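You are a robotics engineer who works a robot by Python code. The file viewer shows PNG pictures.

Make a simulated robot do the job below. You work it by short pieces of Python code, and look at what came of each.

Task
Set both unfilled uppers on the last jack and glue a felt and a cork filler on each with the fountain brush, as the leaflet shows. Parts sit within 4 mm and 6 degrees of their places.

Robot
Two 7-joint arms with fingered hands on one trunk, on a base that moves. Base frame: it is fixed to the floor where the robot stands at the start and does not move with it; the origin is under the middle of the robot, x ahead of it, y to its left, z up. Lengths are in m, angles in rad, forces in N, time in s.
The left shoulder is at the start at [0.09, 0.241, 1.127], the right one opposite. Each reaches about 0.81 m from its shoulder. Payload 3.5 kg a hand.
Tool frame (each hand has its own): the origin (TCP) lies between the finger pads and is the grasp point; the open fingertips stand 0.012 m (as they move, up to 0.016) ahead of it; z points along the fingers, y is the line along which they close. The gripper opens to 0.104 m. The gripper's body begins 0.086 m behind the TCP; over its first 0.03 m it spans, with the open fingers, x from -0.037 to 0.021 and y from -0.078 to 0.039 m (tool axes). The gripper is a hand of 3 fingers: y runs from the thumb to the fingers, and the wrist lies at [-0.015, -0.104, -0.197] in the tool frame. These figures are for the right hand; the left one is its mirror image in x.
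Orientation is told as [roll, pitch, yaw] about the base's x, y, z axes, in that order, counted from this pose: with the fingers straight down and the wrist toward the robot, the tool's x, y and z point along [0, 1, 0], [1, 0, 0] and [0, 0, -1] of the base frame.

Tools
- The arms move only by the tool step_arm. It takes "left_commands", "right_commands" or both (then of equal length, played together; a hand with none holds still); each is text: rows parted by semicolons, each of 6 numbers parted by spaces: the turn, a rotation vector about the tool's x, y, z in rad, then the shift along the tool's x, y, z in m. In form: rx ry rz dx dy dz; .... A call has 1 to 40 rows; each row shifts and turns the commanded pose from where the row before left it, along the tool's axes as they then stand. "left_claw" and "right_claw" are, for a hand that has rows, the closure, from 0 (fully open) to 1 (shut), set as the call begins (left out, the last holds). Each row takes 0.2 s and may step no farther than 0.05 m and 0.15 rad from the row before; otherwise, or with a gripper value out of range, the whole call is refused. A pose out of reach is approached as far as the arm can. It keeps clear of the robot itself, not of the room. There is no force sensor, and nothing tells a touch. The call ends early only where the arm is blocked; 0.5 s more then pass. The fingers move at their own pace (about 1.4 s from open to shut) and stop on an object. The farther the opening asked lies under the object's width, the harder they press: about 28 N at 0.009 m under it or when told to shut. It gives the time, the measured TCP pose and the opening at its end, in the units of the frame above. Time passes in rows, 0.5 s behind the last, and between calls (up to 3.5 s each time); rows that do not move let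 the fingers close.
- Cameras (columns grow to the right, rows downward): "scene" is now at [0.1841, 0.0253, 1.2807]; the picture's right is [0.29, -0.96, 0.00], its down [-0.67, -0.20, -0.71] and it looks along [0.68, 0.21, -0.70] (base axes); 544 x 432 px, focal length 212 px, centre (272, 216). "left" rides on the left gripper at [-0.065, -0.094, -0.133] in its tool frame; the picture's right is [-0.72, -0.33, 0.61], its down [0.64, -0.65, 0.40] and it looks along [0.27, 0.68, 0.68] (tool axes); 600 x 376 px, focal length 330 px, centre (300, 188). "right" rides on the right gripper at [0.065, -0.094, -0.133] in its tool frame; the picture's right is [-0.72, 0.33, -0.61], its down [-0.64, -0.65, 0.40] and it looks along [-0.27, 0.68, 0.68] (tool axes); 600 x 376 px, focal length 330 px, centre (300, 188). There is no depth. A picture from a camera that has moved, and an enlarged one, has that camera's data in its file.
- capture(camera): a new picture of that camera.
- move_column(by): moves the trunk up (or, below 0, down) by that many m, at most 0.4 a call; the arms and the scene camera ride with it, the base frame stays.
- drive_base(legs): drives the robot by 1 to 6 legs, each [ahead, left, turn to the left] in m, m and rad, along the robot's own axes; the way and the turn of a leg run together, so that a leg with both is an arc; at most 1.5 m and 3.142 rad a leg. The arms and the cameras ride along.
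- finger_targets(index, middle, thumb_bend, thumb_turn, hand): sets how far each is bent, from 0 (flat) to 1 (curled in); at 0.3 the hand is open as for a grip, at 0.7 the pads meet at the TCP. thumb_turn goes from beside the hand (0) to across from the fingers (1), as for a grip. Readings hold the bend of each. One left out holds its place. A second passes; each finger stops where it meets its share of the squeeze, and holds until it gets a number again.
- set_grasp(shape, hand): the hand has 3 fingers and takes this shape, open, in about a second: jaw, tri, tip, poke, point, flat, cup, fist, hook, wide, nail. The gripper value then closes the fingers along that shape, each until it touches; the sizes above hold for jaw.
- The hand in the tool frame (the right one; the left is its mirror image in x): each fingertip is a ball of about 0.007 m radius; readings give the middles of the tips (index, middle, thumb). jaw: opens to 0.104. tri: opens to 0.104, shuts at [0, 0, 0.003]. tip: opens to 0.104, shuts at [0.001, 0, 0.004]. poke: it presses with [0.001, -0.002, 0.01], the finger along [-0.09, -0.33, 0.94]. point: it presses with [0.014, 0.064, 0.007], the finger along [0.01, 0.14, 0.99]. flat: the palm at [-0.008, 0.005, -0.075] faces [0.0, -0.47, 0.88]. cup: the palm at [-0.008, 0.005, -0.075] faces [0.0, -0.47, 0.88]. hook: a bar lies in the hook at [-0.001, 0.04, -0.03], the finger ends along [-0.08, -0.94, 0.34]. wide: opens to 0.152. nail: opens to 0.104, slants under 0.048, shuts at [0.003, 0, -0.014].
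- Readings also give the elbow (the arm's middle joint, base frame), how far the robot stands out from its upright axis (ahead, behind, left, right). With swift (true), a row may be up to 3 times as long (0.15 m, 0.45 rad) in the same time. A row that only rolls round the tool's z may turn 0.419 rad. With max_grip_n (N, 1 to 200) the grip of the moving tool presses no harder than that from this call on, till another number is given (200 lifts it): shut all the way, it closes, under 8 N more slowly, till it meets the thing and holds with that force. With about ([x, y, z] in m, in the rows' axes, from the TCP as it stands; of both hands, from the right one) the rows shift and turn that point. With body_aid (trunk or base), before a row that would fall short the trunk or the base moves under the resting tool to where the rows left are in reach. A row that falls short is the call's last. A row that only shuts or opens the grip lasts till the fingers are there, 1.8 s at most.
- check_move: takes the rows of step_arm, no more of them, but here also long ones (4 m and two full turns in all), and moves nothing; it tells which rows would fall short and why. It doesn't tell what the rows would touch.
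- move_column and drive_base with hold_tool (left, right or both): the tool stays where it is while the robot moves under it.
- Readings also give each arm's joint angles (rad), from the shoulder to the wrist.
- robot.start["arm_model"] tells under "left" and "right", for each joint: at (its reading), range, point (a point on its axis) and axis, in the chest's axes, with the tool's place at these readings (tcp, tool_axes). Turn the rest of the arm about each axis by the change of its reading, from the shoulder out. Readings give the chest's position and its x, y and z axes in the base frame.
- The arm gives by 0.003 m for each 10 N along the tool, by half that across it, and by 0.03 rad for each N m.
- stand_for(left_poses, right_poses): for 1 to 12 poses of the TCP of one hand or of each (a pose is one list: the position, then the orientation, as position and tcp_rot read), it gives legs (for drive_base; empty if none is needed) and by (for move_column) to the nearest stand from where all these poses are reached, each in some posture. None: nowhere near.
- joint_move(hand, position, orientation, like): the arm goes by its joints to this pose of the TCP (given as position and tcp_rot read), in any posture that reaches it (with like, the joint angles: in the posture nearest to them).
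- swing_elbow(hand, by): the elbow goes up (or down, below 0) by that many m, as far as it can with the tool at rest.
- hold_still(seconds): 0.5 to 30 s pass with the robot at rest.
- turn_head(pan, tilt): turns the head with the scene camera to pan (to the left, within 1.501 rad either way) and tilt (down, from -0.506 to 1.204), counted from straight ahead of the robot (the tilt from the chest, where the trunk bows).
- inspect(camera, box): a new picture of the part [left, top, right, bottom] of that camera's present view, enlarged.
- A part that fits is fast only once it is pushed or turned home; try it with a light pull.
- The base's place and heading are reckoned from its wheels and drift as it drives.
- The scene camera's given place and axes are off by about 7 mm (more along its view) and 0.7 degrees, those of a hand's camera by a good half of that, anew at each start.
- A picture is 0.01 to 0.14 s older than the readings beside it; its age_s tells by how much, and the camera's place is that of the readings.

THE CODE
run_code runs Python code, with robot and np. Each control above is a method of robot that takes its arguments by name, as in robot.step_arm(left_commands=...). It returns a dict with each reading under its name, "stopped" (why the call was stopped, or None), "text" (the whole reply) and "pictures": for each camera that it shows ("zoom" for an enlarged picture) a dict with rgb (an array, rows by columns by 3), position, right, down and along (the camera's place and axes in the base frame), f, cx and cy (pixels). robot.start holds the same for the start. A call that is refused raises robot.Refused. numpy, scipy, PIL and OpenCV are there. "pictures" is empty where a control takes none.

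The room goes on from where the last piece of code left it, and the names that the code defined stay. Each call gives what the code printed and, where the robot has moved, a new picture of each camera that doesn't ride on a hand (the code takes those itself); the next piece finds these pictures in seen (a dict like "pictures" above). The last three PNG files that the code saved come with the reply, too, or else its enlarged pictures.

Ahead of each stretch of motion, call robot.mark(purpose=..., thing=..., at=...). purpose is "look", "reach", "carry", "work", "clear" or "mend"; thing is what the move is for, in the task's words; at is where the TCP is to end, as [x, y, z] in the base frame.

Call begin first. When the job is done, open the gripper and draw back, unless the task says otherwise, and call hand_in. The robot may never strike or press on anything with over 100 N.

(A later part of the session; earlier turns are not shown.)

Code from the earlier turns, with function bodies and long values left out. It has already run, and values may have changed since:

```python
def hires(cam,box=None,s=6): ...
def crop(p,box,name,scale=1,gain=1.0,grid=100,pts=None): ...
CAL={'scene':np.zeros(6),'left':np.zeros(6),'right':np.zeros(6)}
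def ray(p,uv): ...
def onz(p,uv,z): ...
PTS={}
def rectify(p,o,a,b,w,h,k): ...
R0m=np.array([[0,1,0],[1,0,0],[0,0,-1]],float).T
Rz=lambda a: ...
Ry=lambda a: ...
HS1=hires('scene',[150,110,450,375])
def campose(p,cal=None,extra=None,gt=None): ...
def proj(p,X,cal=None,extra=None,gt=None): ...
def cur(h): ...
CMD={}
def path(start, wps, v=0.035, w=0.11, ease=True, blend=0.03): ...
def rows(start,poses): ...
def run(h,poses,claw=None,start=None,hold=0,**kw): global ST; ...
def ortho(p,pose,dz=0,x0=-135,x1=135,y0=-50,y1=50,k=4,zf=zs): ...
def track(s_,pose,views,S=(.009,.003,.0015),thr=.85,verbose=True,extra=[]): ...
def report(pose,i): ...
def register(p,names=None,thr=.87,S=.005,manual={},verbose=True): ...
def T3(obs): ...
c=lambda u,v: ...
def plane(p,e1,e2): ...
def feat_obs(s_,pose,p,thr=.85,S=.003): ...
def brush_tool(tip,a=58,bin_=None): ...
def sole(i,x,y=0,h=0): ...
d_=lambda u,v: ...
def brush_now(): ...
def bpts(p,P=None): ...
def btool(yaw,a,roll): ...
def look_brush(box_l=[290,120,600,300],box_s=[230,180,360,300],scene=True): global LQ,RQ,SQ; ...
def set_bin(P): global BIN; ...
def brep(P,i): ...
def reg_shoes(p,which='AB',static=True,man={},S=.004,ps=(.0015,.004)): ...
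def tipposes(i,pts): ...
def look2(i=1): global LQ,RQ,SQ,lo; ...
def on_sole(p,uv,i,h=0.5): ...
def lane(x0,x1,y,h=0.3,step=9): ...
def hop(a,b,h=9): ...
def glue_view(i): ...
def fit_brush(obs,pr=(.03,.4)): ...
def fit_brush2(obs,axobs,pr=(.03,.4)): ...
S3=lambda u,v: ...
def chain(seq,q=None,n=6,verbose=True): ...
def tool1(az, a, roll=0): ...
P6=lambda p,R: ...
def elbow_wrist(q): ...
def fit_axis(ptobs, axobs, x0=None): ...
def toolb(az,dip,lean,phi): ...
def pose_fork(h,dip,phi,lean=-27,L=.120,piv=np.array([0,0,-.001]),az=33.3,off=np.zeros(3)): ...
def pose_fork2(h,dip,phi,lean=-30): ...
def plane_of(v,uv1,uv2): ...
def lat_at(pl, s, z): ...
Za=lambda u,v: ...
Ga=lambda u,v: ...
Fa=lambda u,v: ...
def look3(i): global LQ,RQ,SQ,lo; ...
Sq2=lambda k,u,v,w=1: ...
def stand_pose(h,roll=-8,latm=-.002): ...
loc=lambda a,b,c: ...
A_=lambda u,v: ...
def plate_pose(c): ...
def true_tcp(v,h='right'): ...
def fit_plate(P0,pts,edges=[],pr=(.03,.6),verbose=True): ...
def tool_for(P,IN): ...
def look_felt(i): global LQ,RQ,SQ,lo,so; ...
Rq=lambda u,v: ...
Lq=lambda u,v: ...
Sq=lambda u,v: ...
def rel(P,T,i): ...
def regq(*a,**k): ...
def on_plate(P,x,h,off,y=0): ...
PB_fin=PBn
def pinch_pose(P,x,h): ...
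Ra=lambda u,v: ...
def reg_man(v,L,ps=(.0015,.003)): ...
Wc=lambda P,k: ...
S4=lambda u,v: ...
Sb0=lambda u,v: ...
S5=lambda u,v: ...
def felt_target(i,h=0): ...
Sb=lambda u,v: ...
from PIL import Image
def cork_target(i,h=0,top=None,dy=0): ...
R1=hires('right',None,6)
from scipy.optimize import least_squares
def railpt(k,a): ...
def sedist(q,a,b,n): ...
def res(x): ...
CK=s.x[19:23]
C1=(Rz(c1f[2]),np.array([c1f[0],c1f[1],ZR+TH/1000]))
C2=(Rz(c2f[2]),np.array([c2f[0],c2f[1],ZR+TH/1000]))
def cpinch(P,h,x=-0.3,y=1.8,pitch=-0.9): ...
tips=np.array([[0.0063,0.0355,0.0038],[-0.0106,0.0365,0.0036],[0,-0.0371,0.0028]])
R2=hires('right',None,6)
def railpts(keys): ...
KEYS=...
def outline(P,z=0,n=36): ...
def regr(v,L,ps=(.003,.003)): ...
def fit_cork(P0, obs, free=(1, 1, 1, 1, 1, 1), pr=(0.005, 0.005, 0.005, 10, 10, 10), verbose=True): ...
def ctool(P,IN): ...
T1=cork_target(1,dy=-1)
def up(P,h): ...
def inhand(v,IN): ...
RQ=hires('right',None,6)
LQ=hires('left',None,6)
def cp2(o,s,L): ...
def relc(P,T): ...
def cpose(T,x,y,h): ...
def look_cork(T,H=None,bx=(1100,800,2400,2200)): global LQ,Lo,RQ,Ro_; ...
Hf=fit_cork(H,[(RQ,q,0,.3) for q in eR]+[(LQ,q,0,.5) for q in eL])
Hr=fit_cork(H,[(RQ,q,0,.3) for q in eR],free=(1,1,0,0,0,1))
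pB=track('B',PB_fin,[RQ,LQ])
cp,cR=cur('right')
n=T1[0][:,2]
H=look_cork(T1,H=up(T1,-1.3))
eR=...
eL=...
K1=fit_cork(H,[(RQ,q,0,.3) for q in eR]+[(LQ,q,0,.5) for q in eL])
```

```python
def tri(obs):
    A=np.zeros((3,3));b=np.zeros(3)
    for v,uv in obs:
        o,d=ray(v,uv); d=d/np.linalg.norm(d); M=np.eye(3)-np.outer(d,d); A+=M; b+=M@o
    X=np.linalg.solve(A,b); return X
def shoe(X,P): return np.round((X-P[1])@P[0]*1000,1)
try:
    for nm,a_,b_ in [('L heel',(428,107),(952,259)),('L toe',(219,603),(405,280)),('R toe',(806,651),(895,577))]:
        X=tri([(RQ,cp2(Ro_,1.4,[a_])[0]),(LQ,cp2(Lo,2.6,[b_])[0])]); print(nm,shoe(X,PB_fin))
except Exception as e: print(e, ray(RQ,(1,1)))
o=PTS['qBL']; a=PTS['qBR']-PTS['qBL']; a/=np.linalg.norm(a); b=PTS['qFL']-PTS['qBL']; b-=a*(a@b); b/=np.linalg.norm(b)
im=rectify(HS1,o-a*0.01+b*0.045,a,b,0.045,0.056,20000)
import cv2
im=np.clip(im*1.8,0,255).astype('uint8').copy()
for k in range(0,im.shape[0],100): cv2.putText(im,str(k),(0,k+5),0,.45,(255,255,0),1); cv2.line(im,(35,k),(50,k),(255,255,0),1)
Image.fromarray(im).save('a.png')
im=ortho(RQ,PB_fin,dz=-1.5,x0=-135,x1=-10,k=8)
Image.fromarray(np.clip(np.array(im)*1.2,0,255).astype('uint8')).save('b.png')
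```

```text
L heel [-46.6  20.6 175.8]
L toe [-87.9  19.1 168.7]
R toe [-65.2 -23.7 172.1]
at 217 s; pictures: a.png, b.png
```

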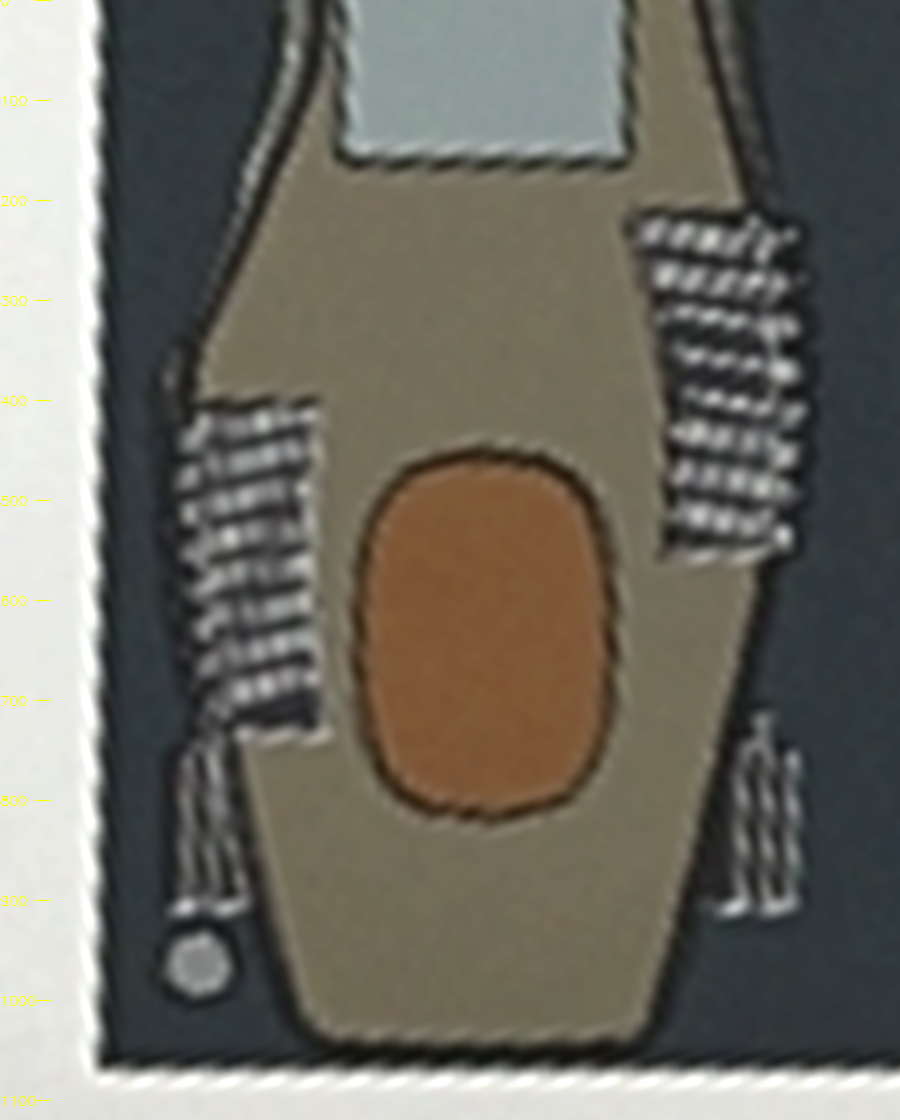

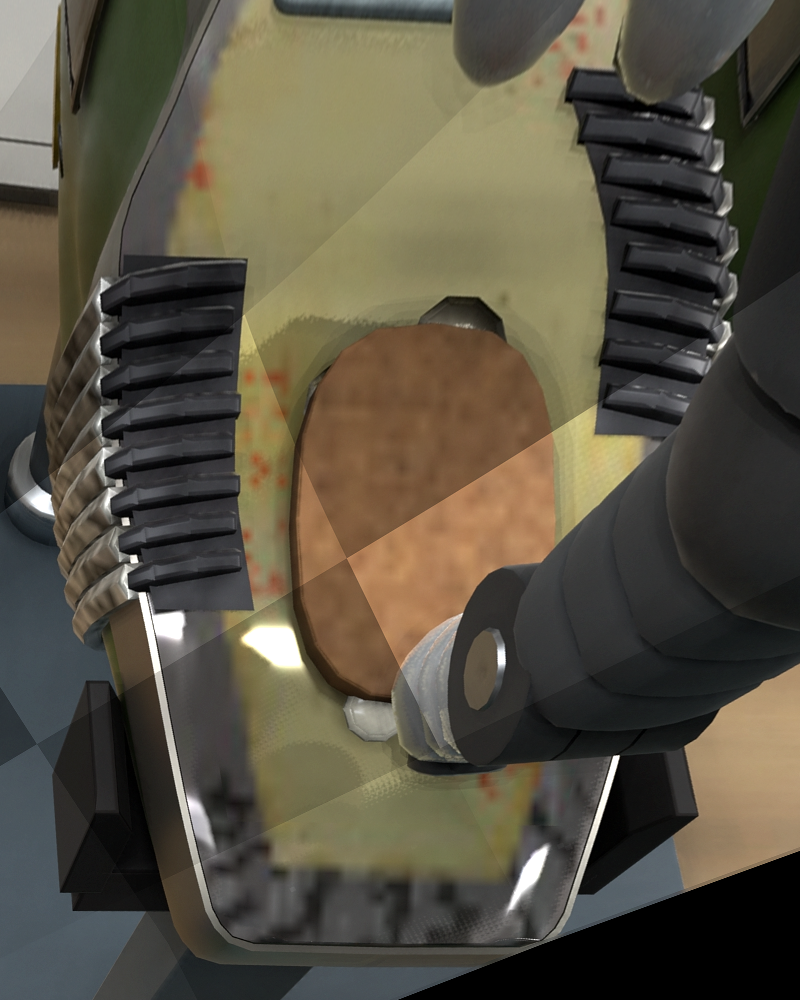

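```python
tp,tR=true_tcp(RQ); cp,cR=cur('right'); off=tp-cp; print(off*1000)
off=np.array([0.0005,-0.0003,-0.0005])*0+off
def cpress(P,x,h,off,y=1.6): return P[1]+P[0]@np.array([x,y,h])/1000-off, P[0]@Ry(-1.5)@R0m
print((cp+off-K1[1])@K1[0]*1000)
robot.mark(purpose='work',thing='first cork filler: press it down',at=[float(v) for v in cpress(K1,1.5,4.5,off)[0]])
S=[(1,21),(.5,19),(0,16.5),(0,13),(0.3,10),(1,7),(1.5,4.5),(1.5,4.5),(1.5,4.5),(1.5,4.5)]
r=run('right',[cpress(K1,x,h,off) for x,h in S],start=(cp,cR),claw=0.95,max_grip_n=200)
H=look_cork(T1,H=K1)
print((true_tcp(RQ)[0]-K1[1])@K1[0]*1000)
```

```text
[-0.5961  0.4965 -0.1994]
[ 1.1787  1.1518 22.205 ]
t 219.4 stopped None pos [0.6266 0.3161 1.0457] err mm [0.3801 2.575  5.3181] rot err deg [ 0.4615 -0.2404  0.1077] open 0.0063
 tips [[0.0054, 0.0099, 0.0038], [-0.0112, 0.0107, 0.0036], [0.0001, -0.0092, 0.0016]] q [1.784, -0.18, -1.676, 1.894, 0.874, -1.862, 2.046] chest [0.2754, 0.2098, 1.2308]
left 16 med 2.82 -> 1.41 extra [-3.1891 -1.6839  1.2507 -3.9265  7.9686  3.7656] 
right 38 med 2.09 -> 0.44 extra [-0.1228  1.9879  1.2633  3.0209 -1.0562 -0.4101] 
offset mm [-2.  -0.6 -3.1] rot deg [ 0.7  0.4 -1. ]
[3.3483 2.5862 8.0644]
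at 219 s; pictures: scene, a.png, b.png
```

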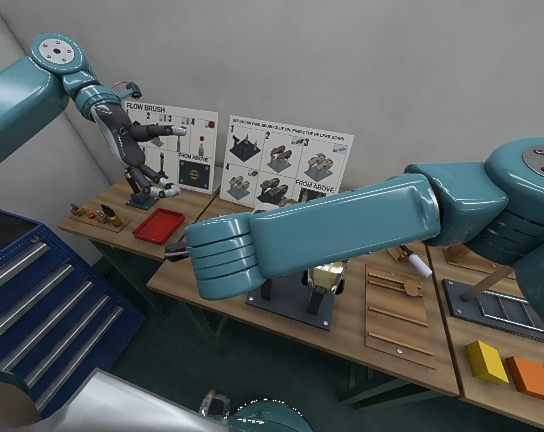

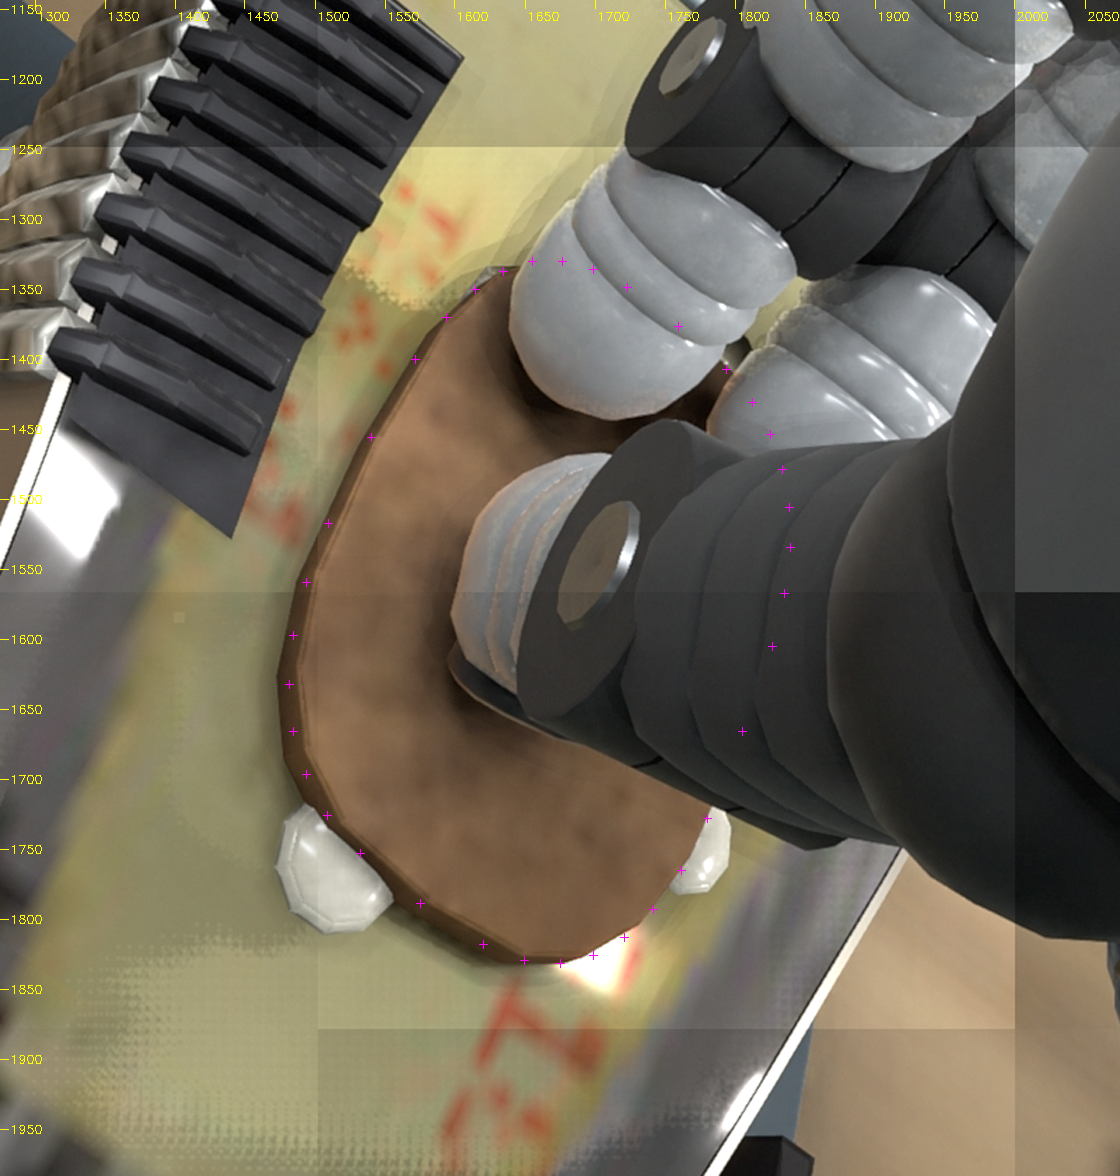

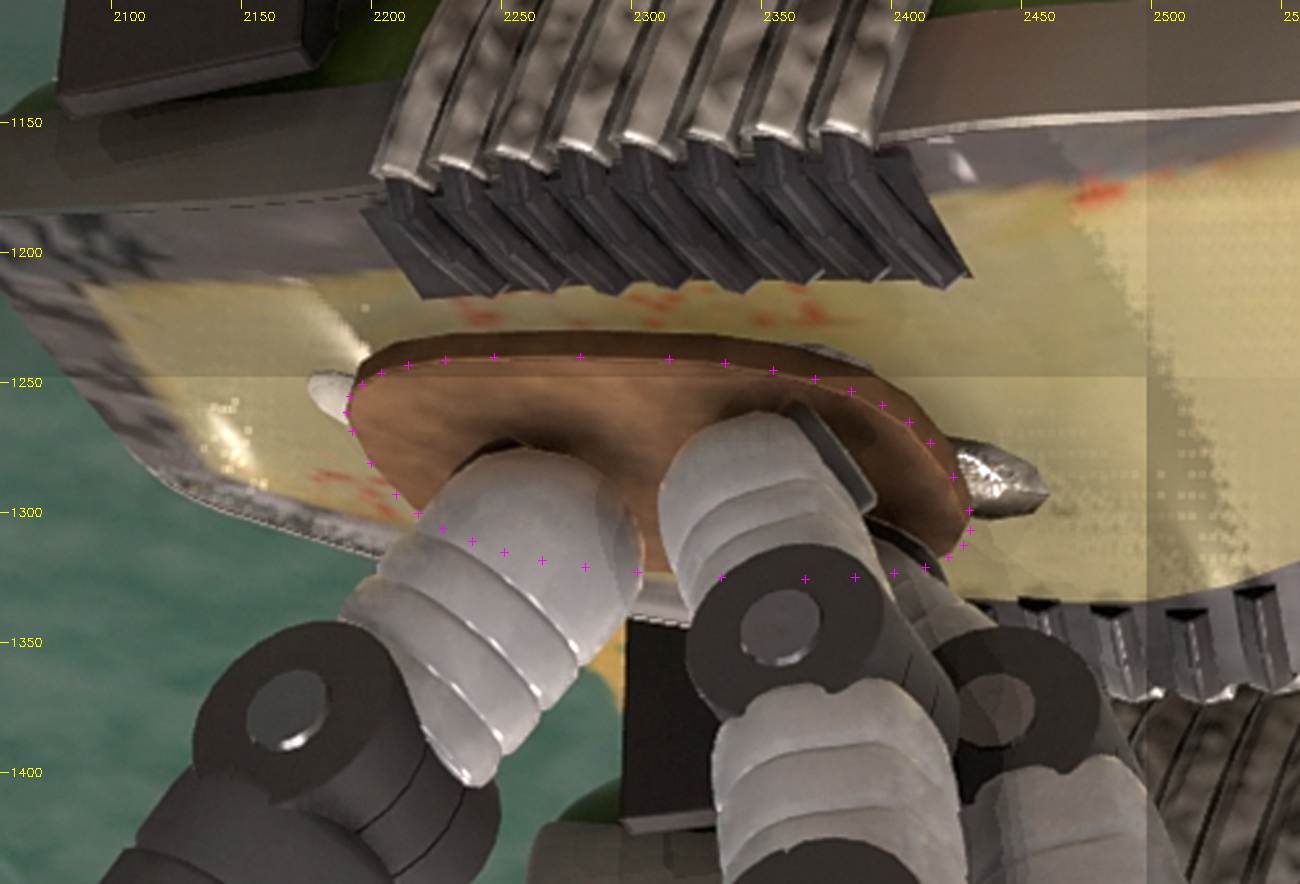

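```python
SQ=hires('scene',None,6); register(SQ)
be=PTS['br_end']; dv=np.array([0.852,0.524,0.]); nv=np.array([-0.524,0.852,0]); zv=np.array([0,0,1.])
def ring(c,r,n=16): t=np.linspace(0,2*np.pi,n,endpoint=False); return c+np.outer(np.cos(t),nv)*r+np.outer(np.sin(t),zv)*r
B=np.r_[ring(be,.0095),ring(be+dv*.006,.0125),ring(be+dv*.04,.0125)]
crop(SQ,[2400,1480,2640,1820],'a.png',scale=3,gain=1.1,grid=50,pts=proj(SQ,np.r_[B,outline(C2)]))
crop(R1,[2380,1550,2800,1950],'b.png',scale=2,gain=1.0,grid=50,pts=proj(R1,B))
```

```text
scene 44 med 0.18 -> 0.12 extra [-0.2728  0.1756  0.0372  0.3285  0.2608  0.1182] ['bFL', 'bFR', 'tB', 'tF', 'qBL', 'qBR', 'gTL', 'g1', 'g2', 'g3', 'g4', 'g5']
at 219 s; pictures: a.png, b.png
```

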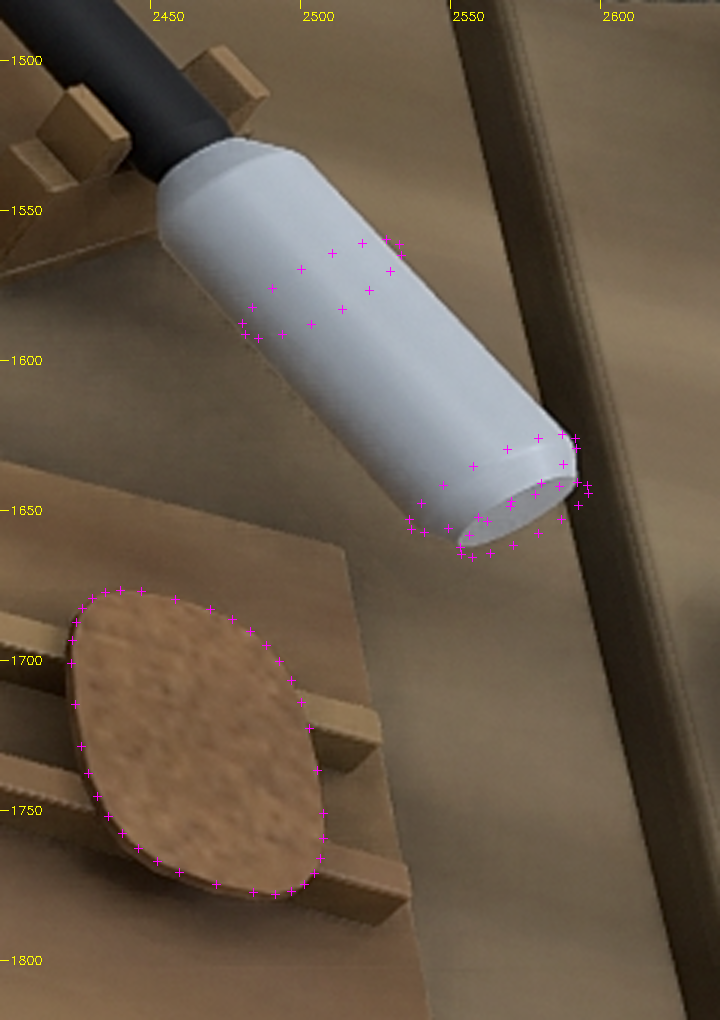

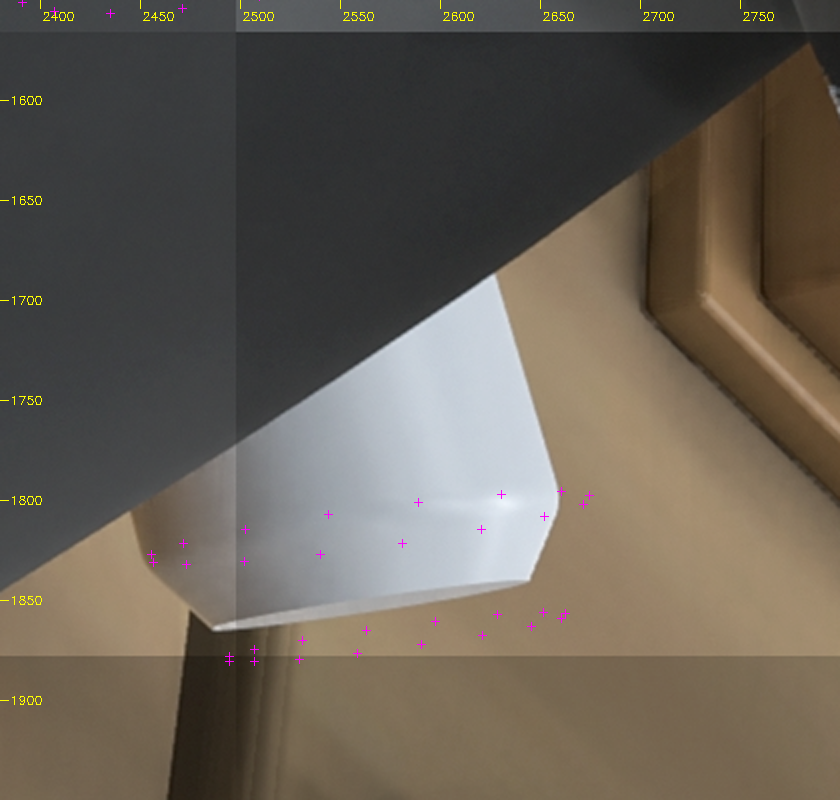

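```python
print(elbow_wrist(np.array([1.541,0.733,-1.962,1.962,0.545,-1.11,1.642])))
def cpinch2(P,h,x=-0.6,y=1.4,yaw=2.5): return P[1]+P[0]@np.array([x,y,h])/1000, P[0]@Rz(yaw)@Ry(-0.9)@R0m
p0,R0=CMD['right']; n=K1[0][:,2]
lift=[(p0+n*0.012,R0),(p0+n*0.028+np.array([0.002,-0.003,0]),R0)]
o2=np.array([0,-0.001,-0.001])
g=cpinch2(C2,26)
wps=[(p0+np.array([0.01,-0.04,0.05]),R0),(np.array([0.70,0.05,1.08]),g[1]),(cpinch2(C2,90,x=-3,y=4)[0],g[1]),(cpinch2(C2,26,x=-1,y=2)[0],g[1])]
ps=path(lift[-1],wps,v=0.04,w=0.1,blend=0.04)
print(np.round([p for p,_ in ps],3))
print(robot.check_move(right_commands=rows(CMD['right'],lift+ps))['text'][:200])
q=np.array([1.541,0.733,-1.962,1.962,0.545,-1.11,1.642])
try:
    out=chain([('c2',*cpinch2(C2,2))],q=q); print(out)
    print(elbow_wrist(out if isinstance(out,np.ndarray) else out[-1]))
except Exception as e: print(e)
```

```text
(array([ 0.5337, -0.2141,  1.1812]), array([0.6255, 0.0234, 1.0651]))
[[ 0.628  0.297  1.076]
 [ 0.639  0.263  1.086]
 [ 0.65   0.227  1.088]
 [ 0.66   0.19   1.086]
 [ 0.671  0.153  1.085]
 [ 0.681  0.116  1.083]
 [ 0.692  0.08   1.08 ]
 [ 0.701  0.048  1.067]
 [ 0.709  0.024  1.043]
 [ 0.716  0.002  1.012]
 [ 0.724 -0.019  0.98 ]
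 [ 0.728 -0.032  0.946]
 [ 0.73  -0.037  0.909]
 [ 0.731 -0.037  0.896]]
every row is in reach
right fingertips at the last pose, as now bent (base frame): [[0.741, -0.031, 0.892], [0.742, -0.048, 0.892], [0.722, -0.037, 0.894]]
c2 [ 0.731 -0.038  0.872] [ 0.88  0.96 -1.14  1.99  0.51 -1.15  1.07] err 0.0 worst 0.0 margin 0.53 0.3
[ 0.8842  0.9585 -1.1379  1.9873  0.5103 -1.1498  1.0653]
(array([ 0.4403, -0.2638,  1.0949]), array([ 0.624 , -0.0544,  1.0673]))
at 219 s; pictures: scene
```

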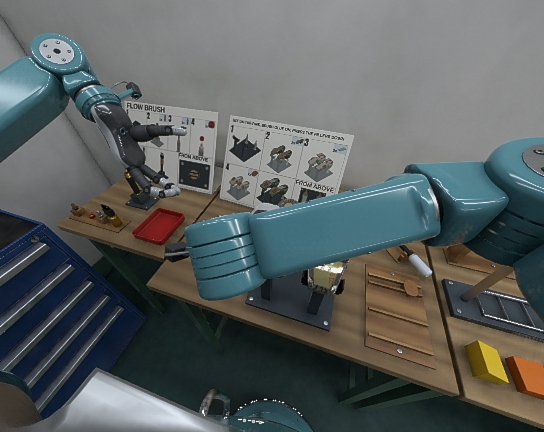

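```python
robot.mark(purpose='clear',thing='first cork filler',at=[float(v) for v in lift[-1][0]])
r=run('right',lift,start=CMD['right'],claw=0.95)
robot.mark(purpose='reach',thing='second cork filler',at=[float(v) for v in cpinch2(C2,2)[0]])
r=run('right',ps,start=CMD['right'],claw=0.485)
R5=hires('right',None,6); SQ=hires('scene',None,6); register(SQ)
KEYS2=KEYS+[(1,-1,-1,1),(-1,-1,-1,1)]
u=proj(R5,railpts(KEYS2)); print(np.round(u))
crop(R5,[750,650,2300,2100],'a.png',scale=0.8,gain=1.3,grid=100,pts=proj(R5,np.r_[railpts(KEYS2),outline(C2),PTS['tB'][None]]))
```

```text
t 220.4 stopped None pos [0.6249 0.3129 1.0684] err mm [2.0336 1.8857 0.539 ] rot err deg [0.0291 0.1219 0.0644] open 0.0057
 tips [[0.0054, 0.0099, 0.0038], [-0.0115, 0.0101, 0.0039], [-0.0002, -0.0119, 0.0028]] q [1.813, -0.169, -1.62, 1.909, 0.918, -1.897, 2.018] chest [0.2762, 0.2095, 1.2312]
t 223.5 stopped None pos [ 0.7307 -0.0367  0.8962] err mm [-0.1743  0.3778  0.5099] rot err deg [-0.0585  0.0972 -0.3642] open 0.0528
 tips [[0.0056, 0.0342, 0.004], [-0.0114, 0.0336, 0.0039], [-0.0003, -0.0363, 0.0025]] q [1.529, 1.005, -1.859, 2.035, 0.609, -1.012, 1.384] chest [0.2773, 0.2088, 1.2275]
scene 48 med 0.11 -> 0.12 extra [-0.2272  0.1815  0.0975  0.3093  0.223   0.1489] ['bFL', 'bFR', 'tB', 'tF', 'bb', 'qBL', 'qBR', 'gTL', 'g1', 'g2', 'g3', 'g4', 'g5']
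[[ 546.  920.]
 [ 594.  885.]
 [ 524.  974.]
 [ 762.  766.]
 [ 802.  738.]
 [ 734.  821.]
 [1816. 1654.]
 [1832. 1616.]
 [1751. 1815.]
 [1732. 1861.]
 [1762. 1675.]
 [1676. 1876.]]
at 224 s; pictures: scene, a.png
```

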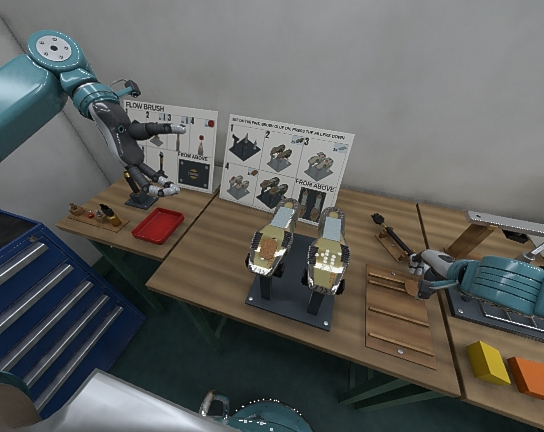

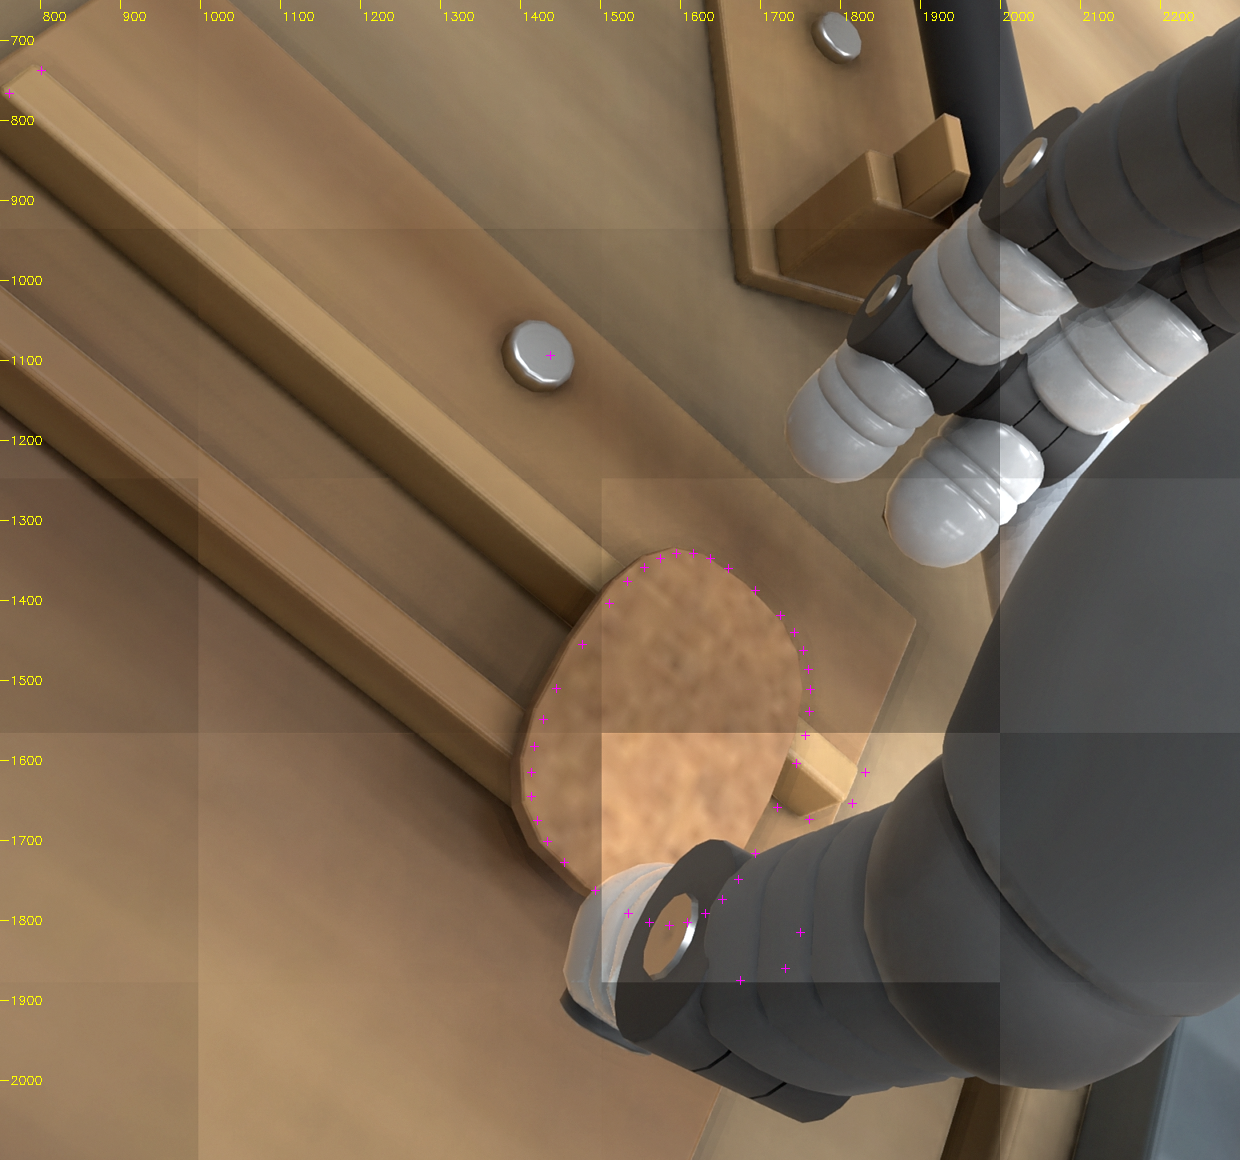

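```python
crop(R5,[480,690,860,1030],'a.png',scale=3,gain=1.4,grid=20)
crop(R5,[1680,1520,1880,1700],'b.png',scale=4,gain=1.2,grid=20)
```

```text
at 224 s; pictures: a.png, b.png
```

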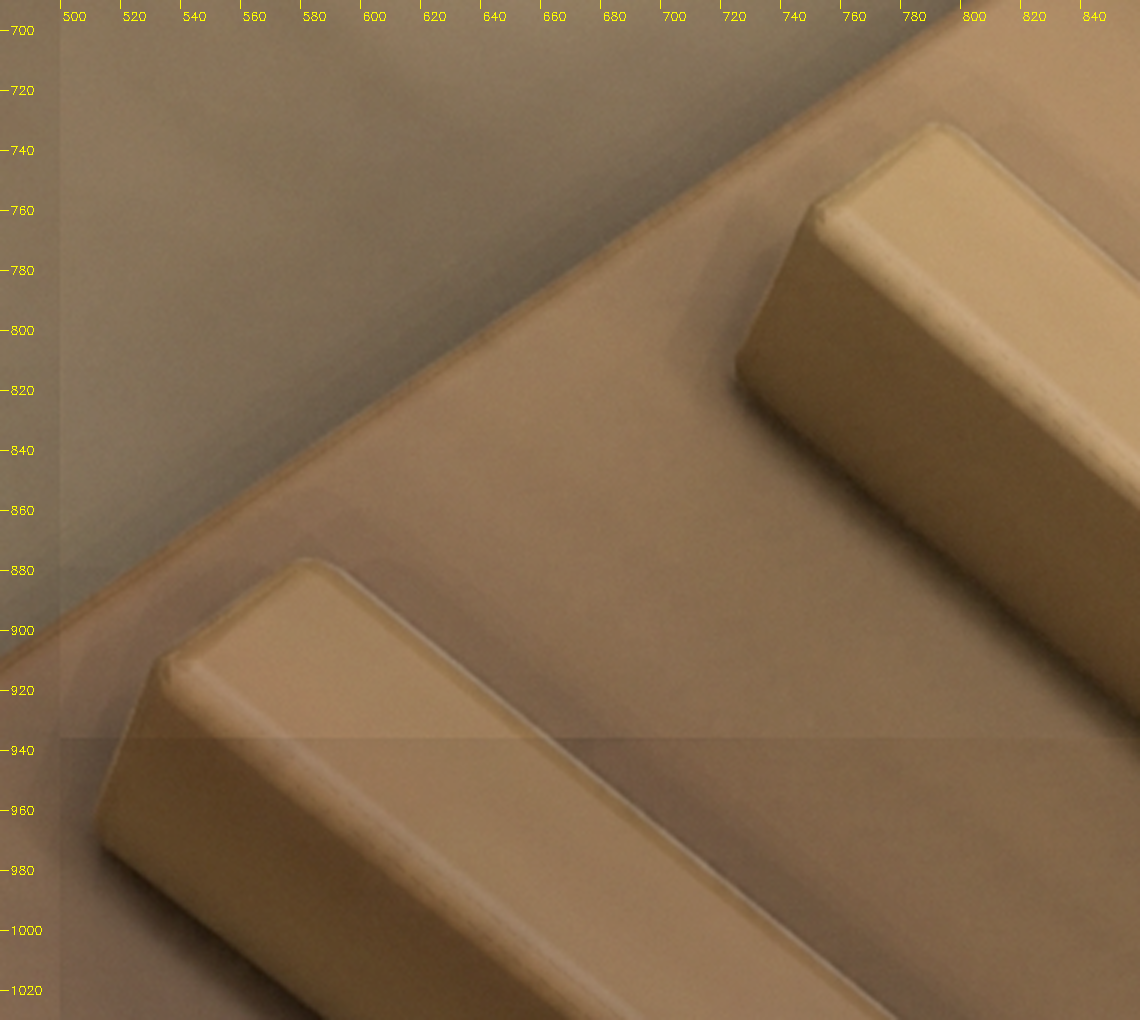

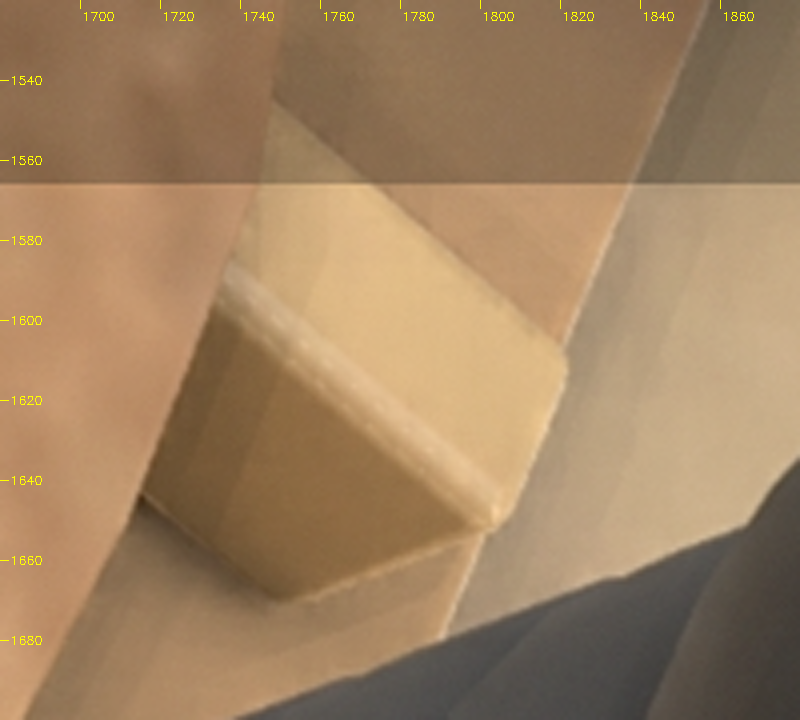

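```python
K5=[(-1,-1,1,0),(-1,1,1,0),(-1,-1,1,1),(1,-1,1,0),(1,1,1,0),(1,-1,1,1),(1,-1,-1,0),(1,1,-1,0),(1,-1,-1,1)]
regr(R5,list(zip(railpts(K5),np.array([(535.5,913),(583,876),(512,968),(753,761),(793,731),(725,815),(1804,1650),(1822,1609),(1749,1671)]))))
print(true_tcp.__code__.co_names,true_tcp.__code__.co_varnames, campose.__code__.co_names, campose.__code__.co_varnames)
cp,cR=cur('right'); print((R5['position']-cp)@cR)
tp,tR=true_tcp(R5); print(tp,(tp-cp)*1000)
tips5=np.array([[0.0056,0.0342,0.004],[-0.0114,0.0336,0.0039],[-0.0003,-0.0363,0.0025]])
print(proj(R5,tp+tips5@tR.T))
cam=campose(R5); print(cam)
print(((tp+tips5@tR.T)-C2[1])@C2[0]*1000)
e5=cp2((750,650),0.8,[(672,547),(712,557),(765,598),(797,645),(804,690),(790,752),(745,845),(640,553),(605,588),(565,650),(530,735),(520,775),(530,835),(560,868)])
C2n=fit_cork(C2,[(R5,q,0,.3) for q in e5],free=(1,1,0,0,0,1))
```

```text
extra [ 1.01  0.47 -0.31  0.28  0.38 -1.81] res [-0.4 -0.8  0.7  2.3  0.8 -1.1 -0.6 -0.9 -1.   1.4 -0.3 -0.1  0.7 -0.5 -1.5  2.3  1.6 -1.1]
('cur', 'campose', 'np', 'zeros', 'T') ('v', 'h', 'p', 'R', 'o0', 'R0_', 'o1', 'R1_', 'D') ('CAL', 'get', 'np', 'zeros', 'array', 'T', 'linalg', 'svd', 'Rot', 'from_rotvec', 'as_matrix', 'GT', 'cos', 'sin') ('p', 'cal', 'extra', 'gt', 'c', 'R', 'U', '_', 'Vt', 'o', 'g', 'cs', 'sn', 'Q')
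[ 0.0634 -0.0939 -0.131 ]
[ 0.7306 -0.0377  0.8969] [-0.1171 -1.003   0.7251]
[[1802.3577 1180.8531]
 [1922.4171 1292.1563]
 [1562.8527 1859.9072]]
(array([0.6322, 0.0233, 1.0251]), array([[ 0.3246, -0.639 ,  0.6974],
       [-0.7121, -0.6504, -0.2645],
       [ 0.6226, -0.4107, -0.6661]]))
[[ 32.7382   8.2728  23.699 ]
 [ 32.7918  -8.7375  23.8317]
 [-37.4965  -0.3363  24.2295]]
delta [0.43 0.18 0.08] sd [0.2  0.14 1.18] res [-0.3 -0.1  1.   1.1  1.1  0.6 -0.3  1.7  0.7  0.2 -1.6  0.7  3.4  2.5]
at 224 s; pictures: none, as the robot has not moved
```

```python
c=robot.capture(camera='right'); print(c.keys()); print(c['text'][:500])
p=c['pictures']['right']; print(p['position'],R5['position'],cp)
print((np.array(p['position'])-cp)@cR)
s0=robot.start['pictures']['right']; 
from scipy.spatial.transform import Rotation as Ro
def rotm(e): return Ro.from_euler('xyz',e).as_matrix()@R0m
print((np.array(s0['position'])-np.array(robot.start['right_position']))@rotm(robot.start['right_tcp_rot']))
print(CAL)
```

```text
dict_keys(['stopped', 'text', 'taken', 'pictures'])
taken
[0.6344 0.026  1.0258] [0.6344 0.026  1.0258] [ 0.7307 -0.0367  0.8962]
[ 0.0634 -0.0939 -0.131 ]
[ 0.0632 -0.0935 -0.1333]
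{'scene': array([ 0.0008, -0.0011, -0.0028,  0.0019,  0.0044, -0.0026]), 'left': array([ 0.0004, -0.0015,  0.0018, -0.0001,  0.001 ,  0.0003]), 'right': array([-0.0002,  0.003 , -0.    ,  0.0025,  0.0028, -0.0021])}
at 224 s; pictures: none, as the robot has not moved
```

```python
CO=np.array([0.065,-0.094,-0.133])
CT=np.array([[-0.72,0.33,-0.61],[-0.64,-0.65,0.40],[-0.27,0.68,0.68]]).T
U,_,Vt=np.linalg.svd(CT); CT=U@Vt
# refine camera axes in the tool frame from several views
def tcp2(v):
    o1,R1_=campose(v); o0,R0_=campose(v,extra=np.zeros(6))
    Rg=np.c_[v['right'],v['down'],v['along']]; U,_,Vt=np.linalg.svd(Rg); Rg=U@Vt
    Rt=Rg@CT.T; p=np.array(v['position'])-Rt@CO
    D=R1_@R0_.T
    return o1+D@(p-o0),D@Rt
for v,tt,obs in [(R1,tips,[(1805,1177),(1931,1277)]),(R2,tips,[(1805,1178),(1932,1279)]),(R5,tips5,[(1797,1190),(1927,1290)])]:
    p,R=tcp2(v); print(p, np.round(proj(v,p+tt@R.T)[:2]-obs,1))
p,R=tcp2(R2); print('cork1 tips',((p+tips@R.T)-C1[1])@C1[0]*1000)
p,R=tcp2(R5); print('cork2 tips',((p+tips5@R.T)-C2n[1])@C2n[0]*1000); print(p,CMD['right'][0],cp); print(np.degrees(Ro.from_matrix(R@cR.T).as_rotvec()))
```

```text
[0.7329 0.0396 0.8939] [[ 3.   5.1]
 [-0.1  3.1]]
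[0.7344 0.0357 0.8709] [[ 3.   4.1]
 [-1.1  1.1]]
[ 0.731  -0.0395  0.8953] [[10.5  6.1]
 [-0.6 16.2]]
cork1 tips [[ 36.3408   5.6748  -1.8834]
 [ 37.3454 -11.2249  -1.677 ]
 [-36.2608  -0.6635  -2.4108]]
cork2 tips [[ 32.8313   6.1817  22.143 ]
 [ 32.8345 -10.8286  22.2873]
 [-37.4297  -2.2207  22.4617]]
[ 0.731  -0.0395  0.8953] [ 0.7309 -0.0371  0.8957] [ 0.7307 -0.0367  0.8962]
[-0.1251 -0.1743 -0.0179]
at 224 s; pictures: none, as the robot has not moved
```

```python
p0,R0=CMD['right']; C2=C2n
d=C2[0]@np.array([1.5,2.2,0])/1000
robot.mark(purpose='reach',thing='second cork filler',at=[float(v) for v in p0+d+np.array([0,0,-0.0242])])
r=run('right',[(p0+d*k+np.array([0,0,-z/1000]),R0) for k,z in ((0.7,4),(1,11),(1,18),(1,22.5),(1,24.2))],start=CMD['right'],claw=0.485)
R6=hires('right',None,6)
u=proj(R6,railpts(K5)); print(np.round(u))
crop(R6,[440,520,860,860],'a.png',scale=2.6,gain=1.4,grid=20)
crop(R6,[1450,1100,2150,1900],'b.png',scale=1.5,gain=1.2,grid=50)
```

```text
t 224.8 stopped None pos [ 0.7333 -0.0347  0.8721] err mm [0.8671 0.219  0.6099] rot err deg [-0.0585  0.0972 -0.3642] open 0.0528
 tips [[0.0056, 0.0342, 0.004], [-0.0114, 0.0336, 0.0039], [-0.0003, -0.0363, 0.0025]] q [1.468, 0.972, -1.861, 1.988, 0.546, -0.986, 1.419] chest [0.2772, 0.2088, 1.2275]
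[[ 635.  800.]
 [ 687.  765.]
 [ 606.  865.]
 [ 863.  645.]
 [ 905.  617.]
 [ 829.  710.]
 [1984. 1629.]
 [1998. 1588.]
 [1920. 1652.]]
at 225 s; pictures: scene, a.png, b.png
```

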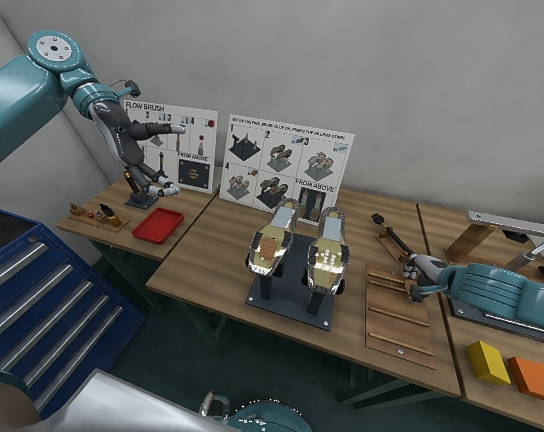

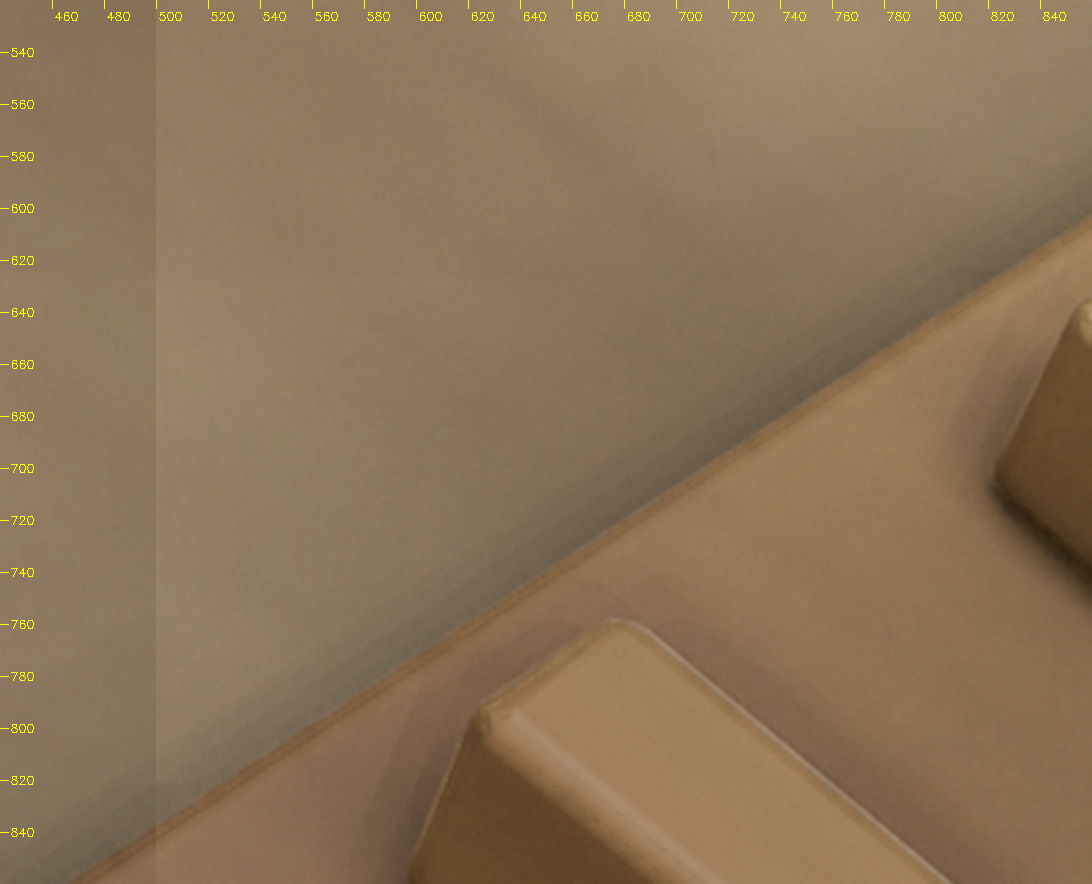

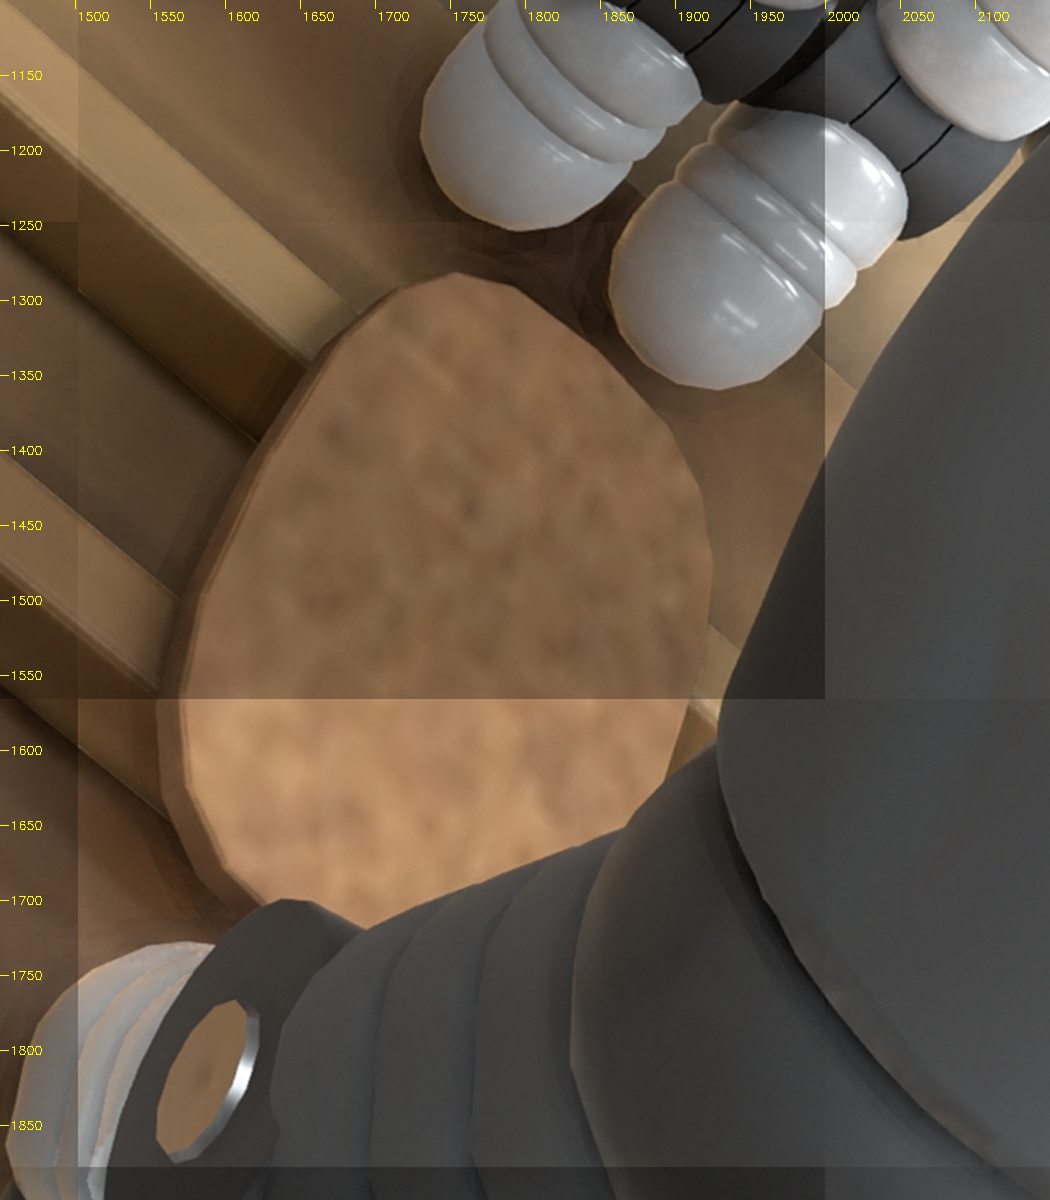

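```python
e6=cp2((1450,1100),1.5,[(456,272),(515,287),(600,355),(670,428),(700,490),(713,565),(705,635),(688,712),(665,780),(400,288),(335,348),(268,450),(203,597),(180,700),(188,785),(225,865),(268,905)])
L=list(zip(railpts([(-1,-1,1,0),(-1,1,1,0),(1,-1,1,0),(1,-1,1,1)]),np.array([(626,794),(678,757),(855,640),(822,703.)])))
def f(e):
    R6['extra']=e
    o=list(np.concatenate([(proj(R6,X[None])[0]-uv)/2 for X,uv in L]))
    for uv in e6:
        q=(onz(R6,uv,C2[1][2])-C2[1])@C2[0]*1000; o.append(sedist(q,*CK[:3])/.3)
    return np.r_[o,e[:3]/.003,e[3:]/.003]
s=least_squares(f,np.zeros(6),x_scale=.001,loss='soft_l1'); f(s.x); print(np.round(s.x*1000,2),np.round(s.fun,1))
p,R=tcp2(R6); print(p,'tips',((p+tips5@R.T)-C2[1])@C2[0]*1000)
SQ=hires('scene',None,6); register(SQ)
crop(SQ,[2380,1480,2680,1860],'a.png',scale=3,gain=1.1,grid=50,pts=proj(SQ,np.r_[B,outline(C2),p+tips5@R.T]))
```

```text
[ 0.39  0.35  0.61  0.1  -0.41 -0.25] [-0.1 -0.4 -0.2  0.7  0.5 -0.6 -0.2  0.5  0.   0.1 -0.4  0.3  0.1  0.2 -0.5  0.3  0.7 -0.1  0.   0.6 -0.4  0.2  0.4  0.6 -0.7  0.1  0.1  0.2  0.
 -0.1 -0.1]
[ 0.7329 -0.0362  0.8713] tips [[ 34.5837   9.6333  -1.7836]
 [ 34.6171  -7.3772  -1.6646]
 [-35.6627   1.1045  -1.6417]]
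scene 48 med 0.12 -> 0.12 extra [-0.2578  0.1991  0.0856  0.3024  0.2191  0.1273] ['bFL', 'bFR', 'tB', 'tF', 'bb', 'qBL', 'qBR', 'gTL', 'g1', 'g2', 'g3', 'g4', 'g5']
at 225 s; pictures: a.png
```

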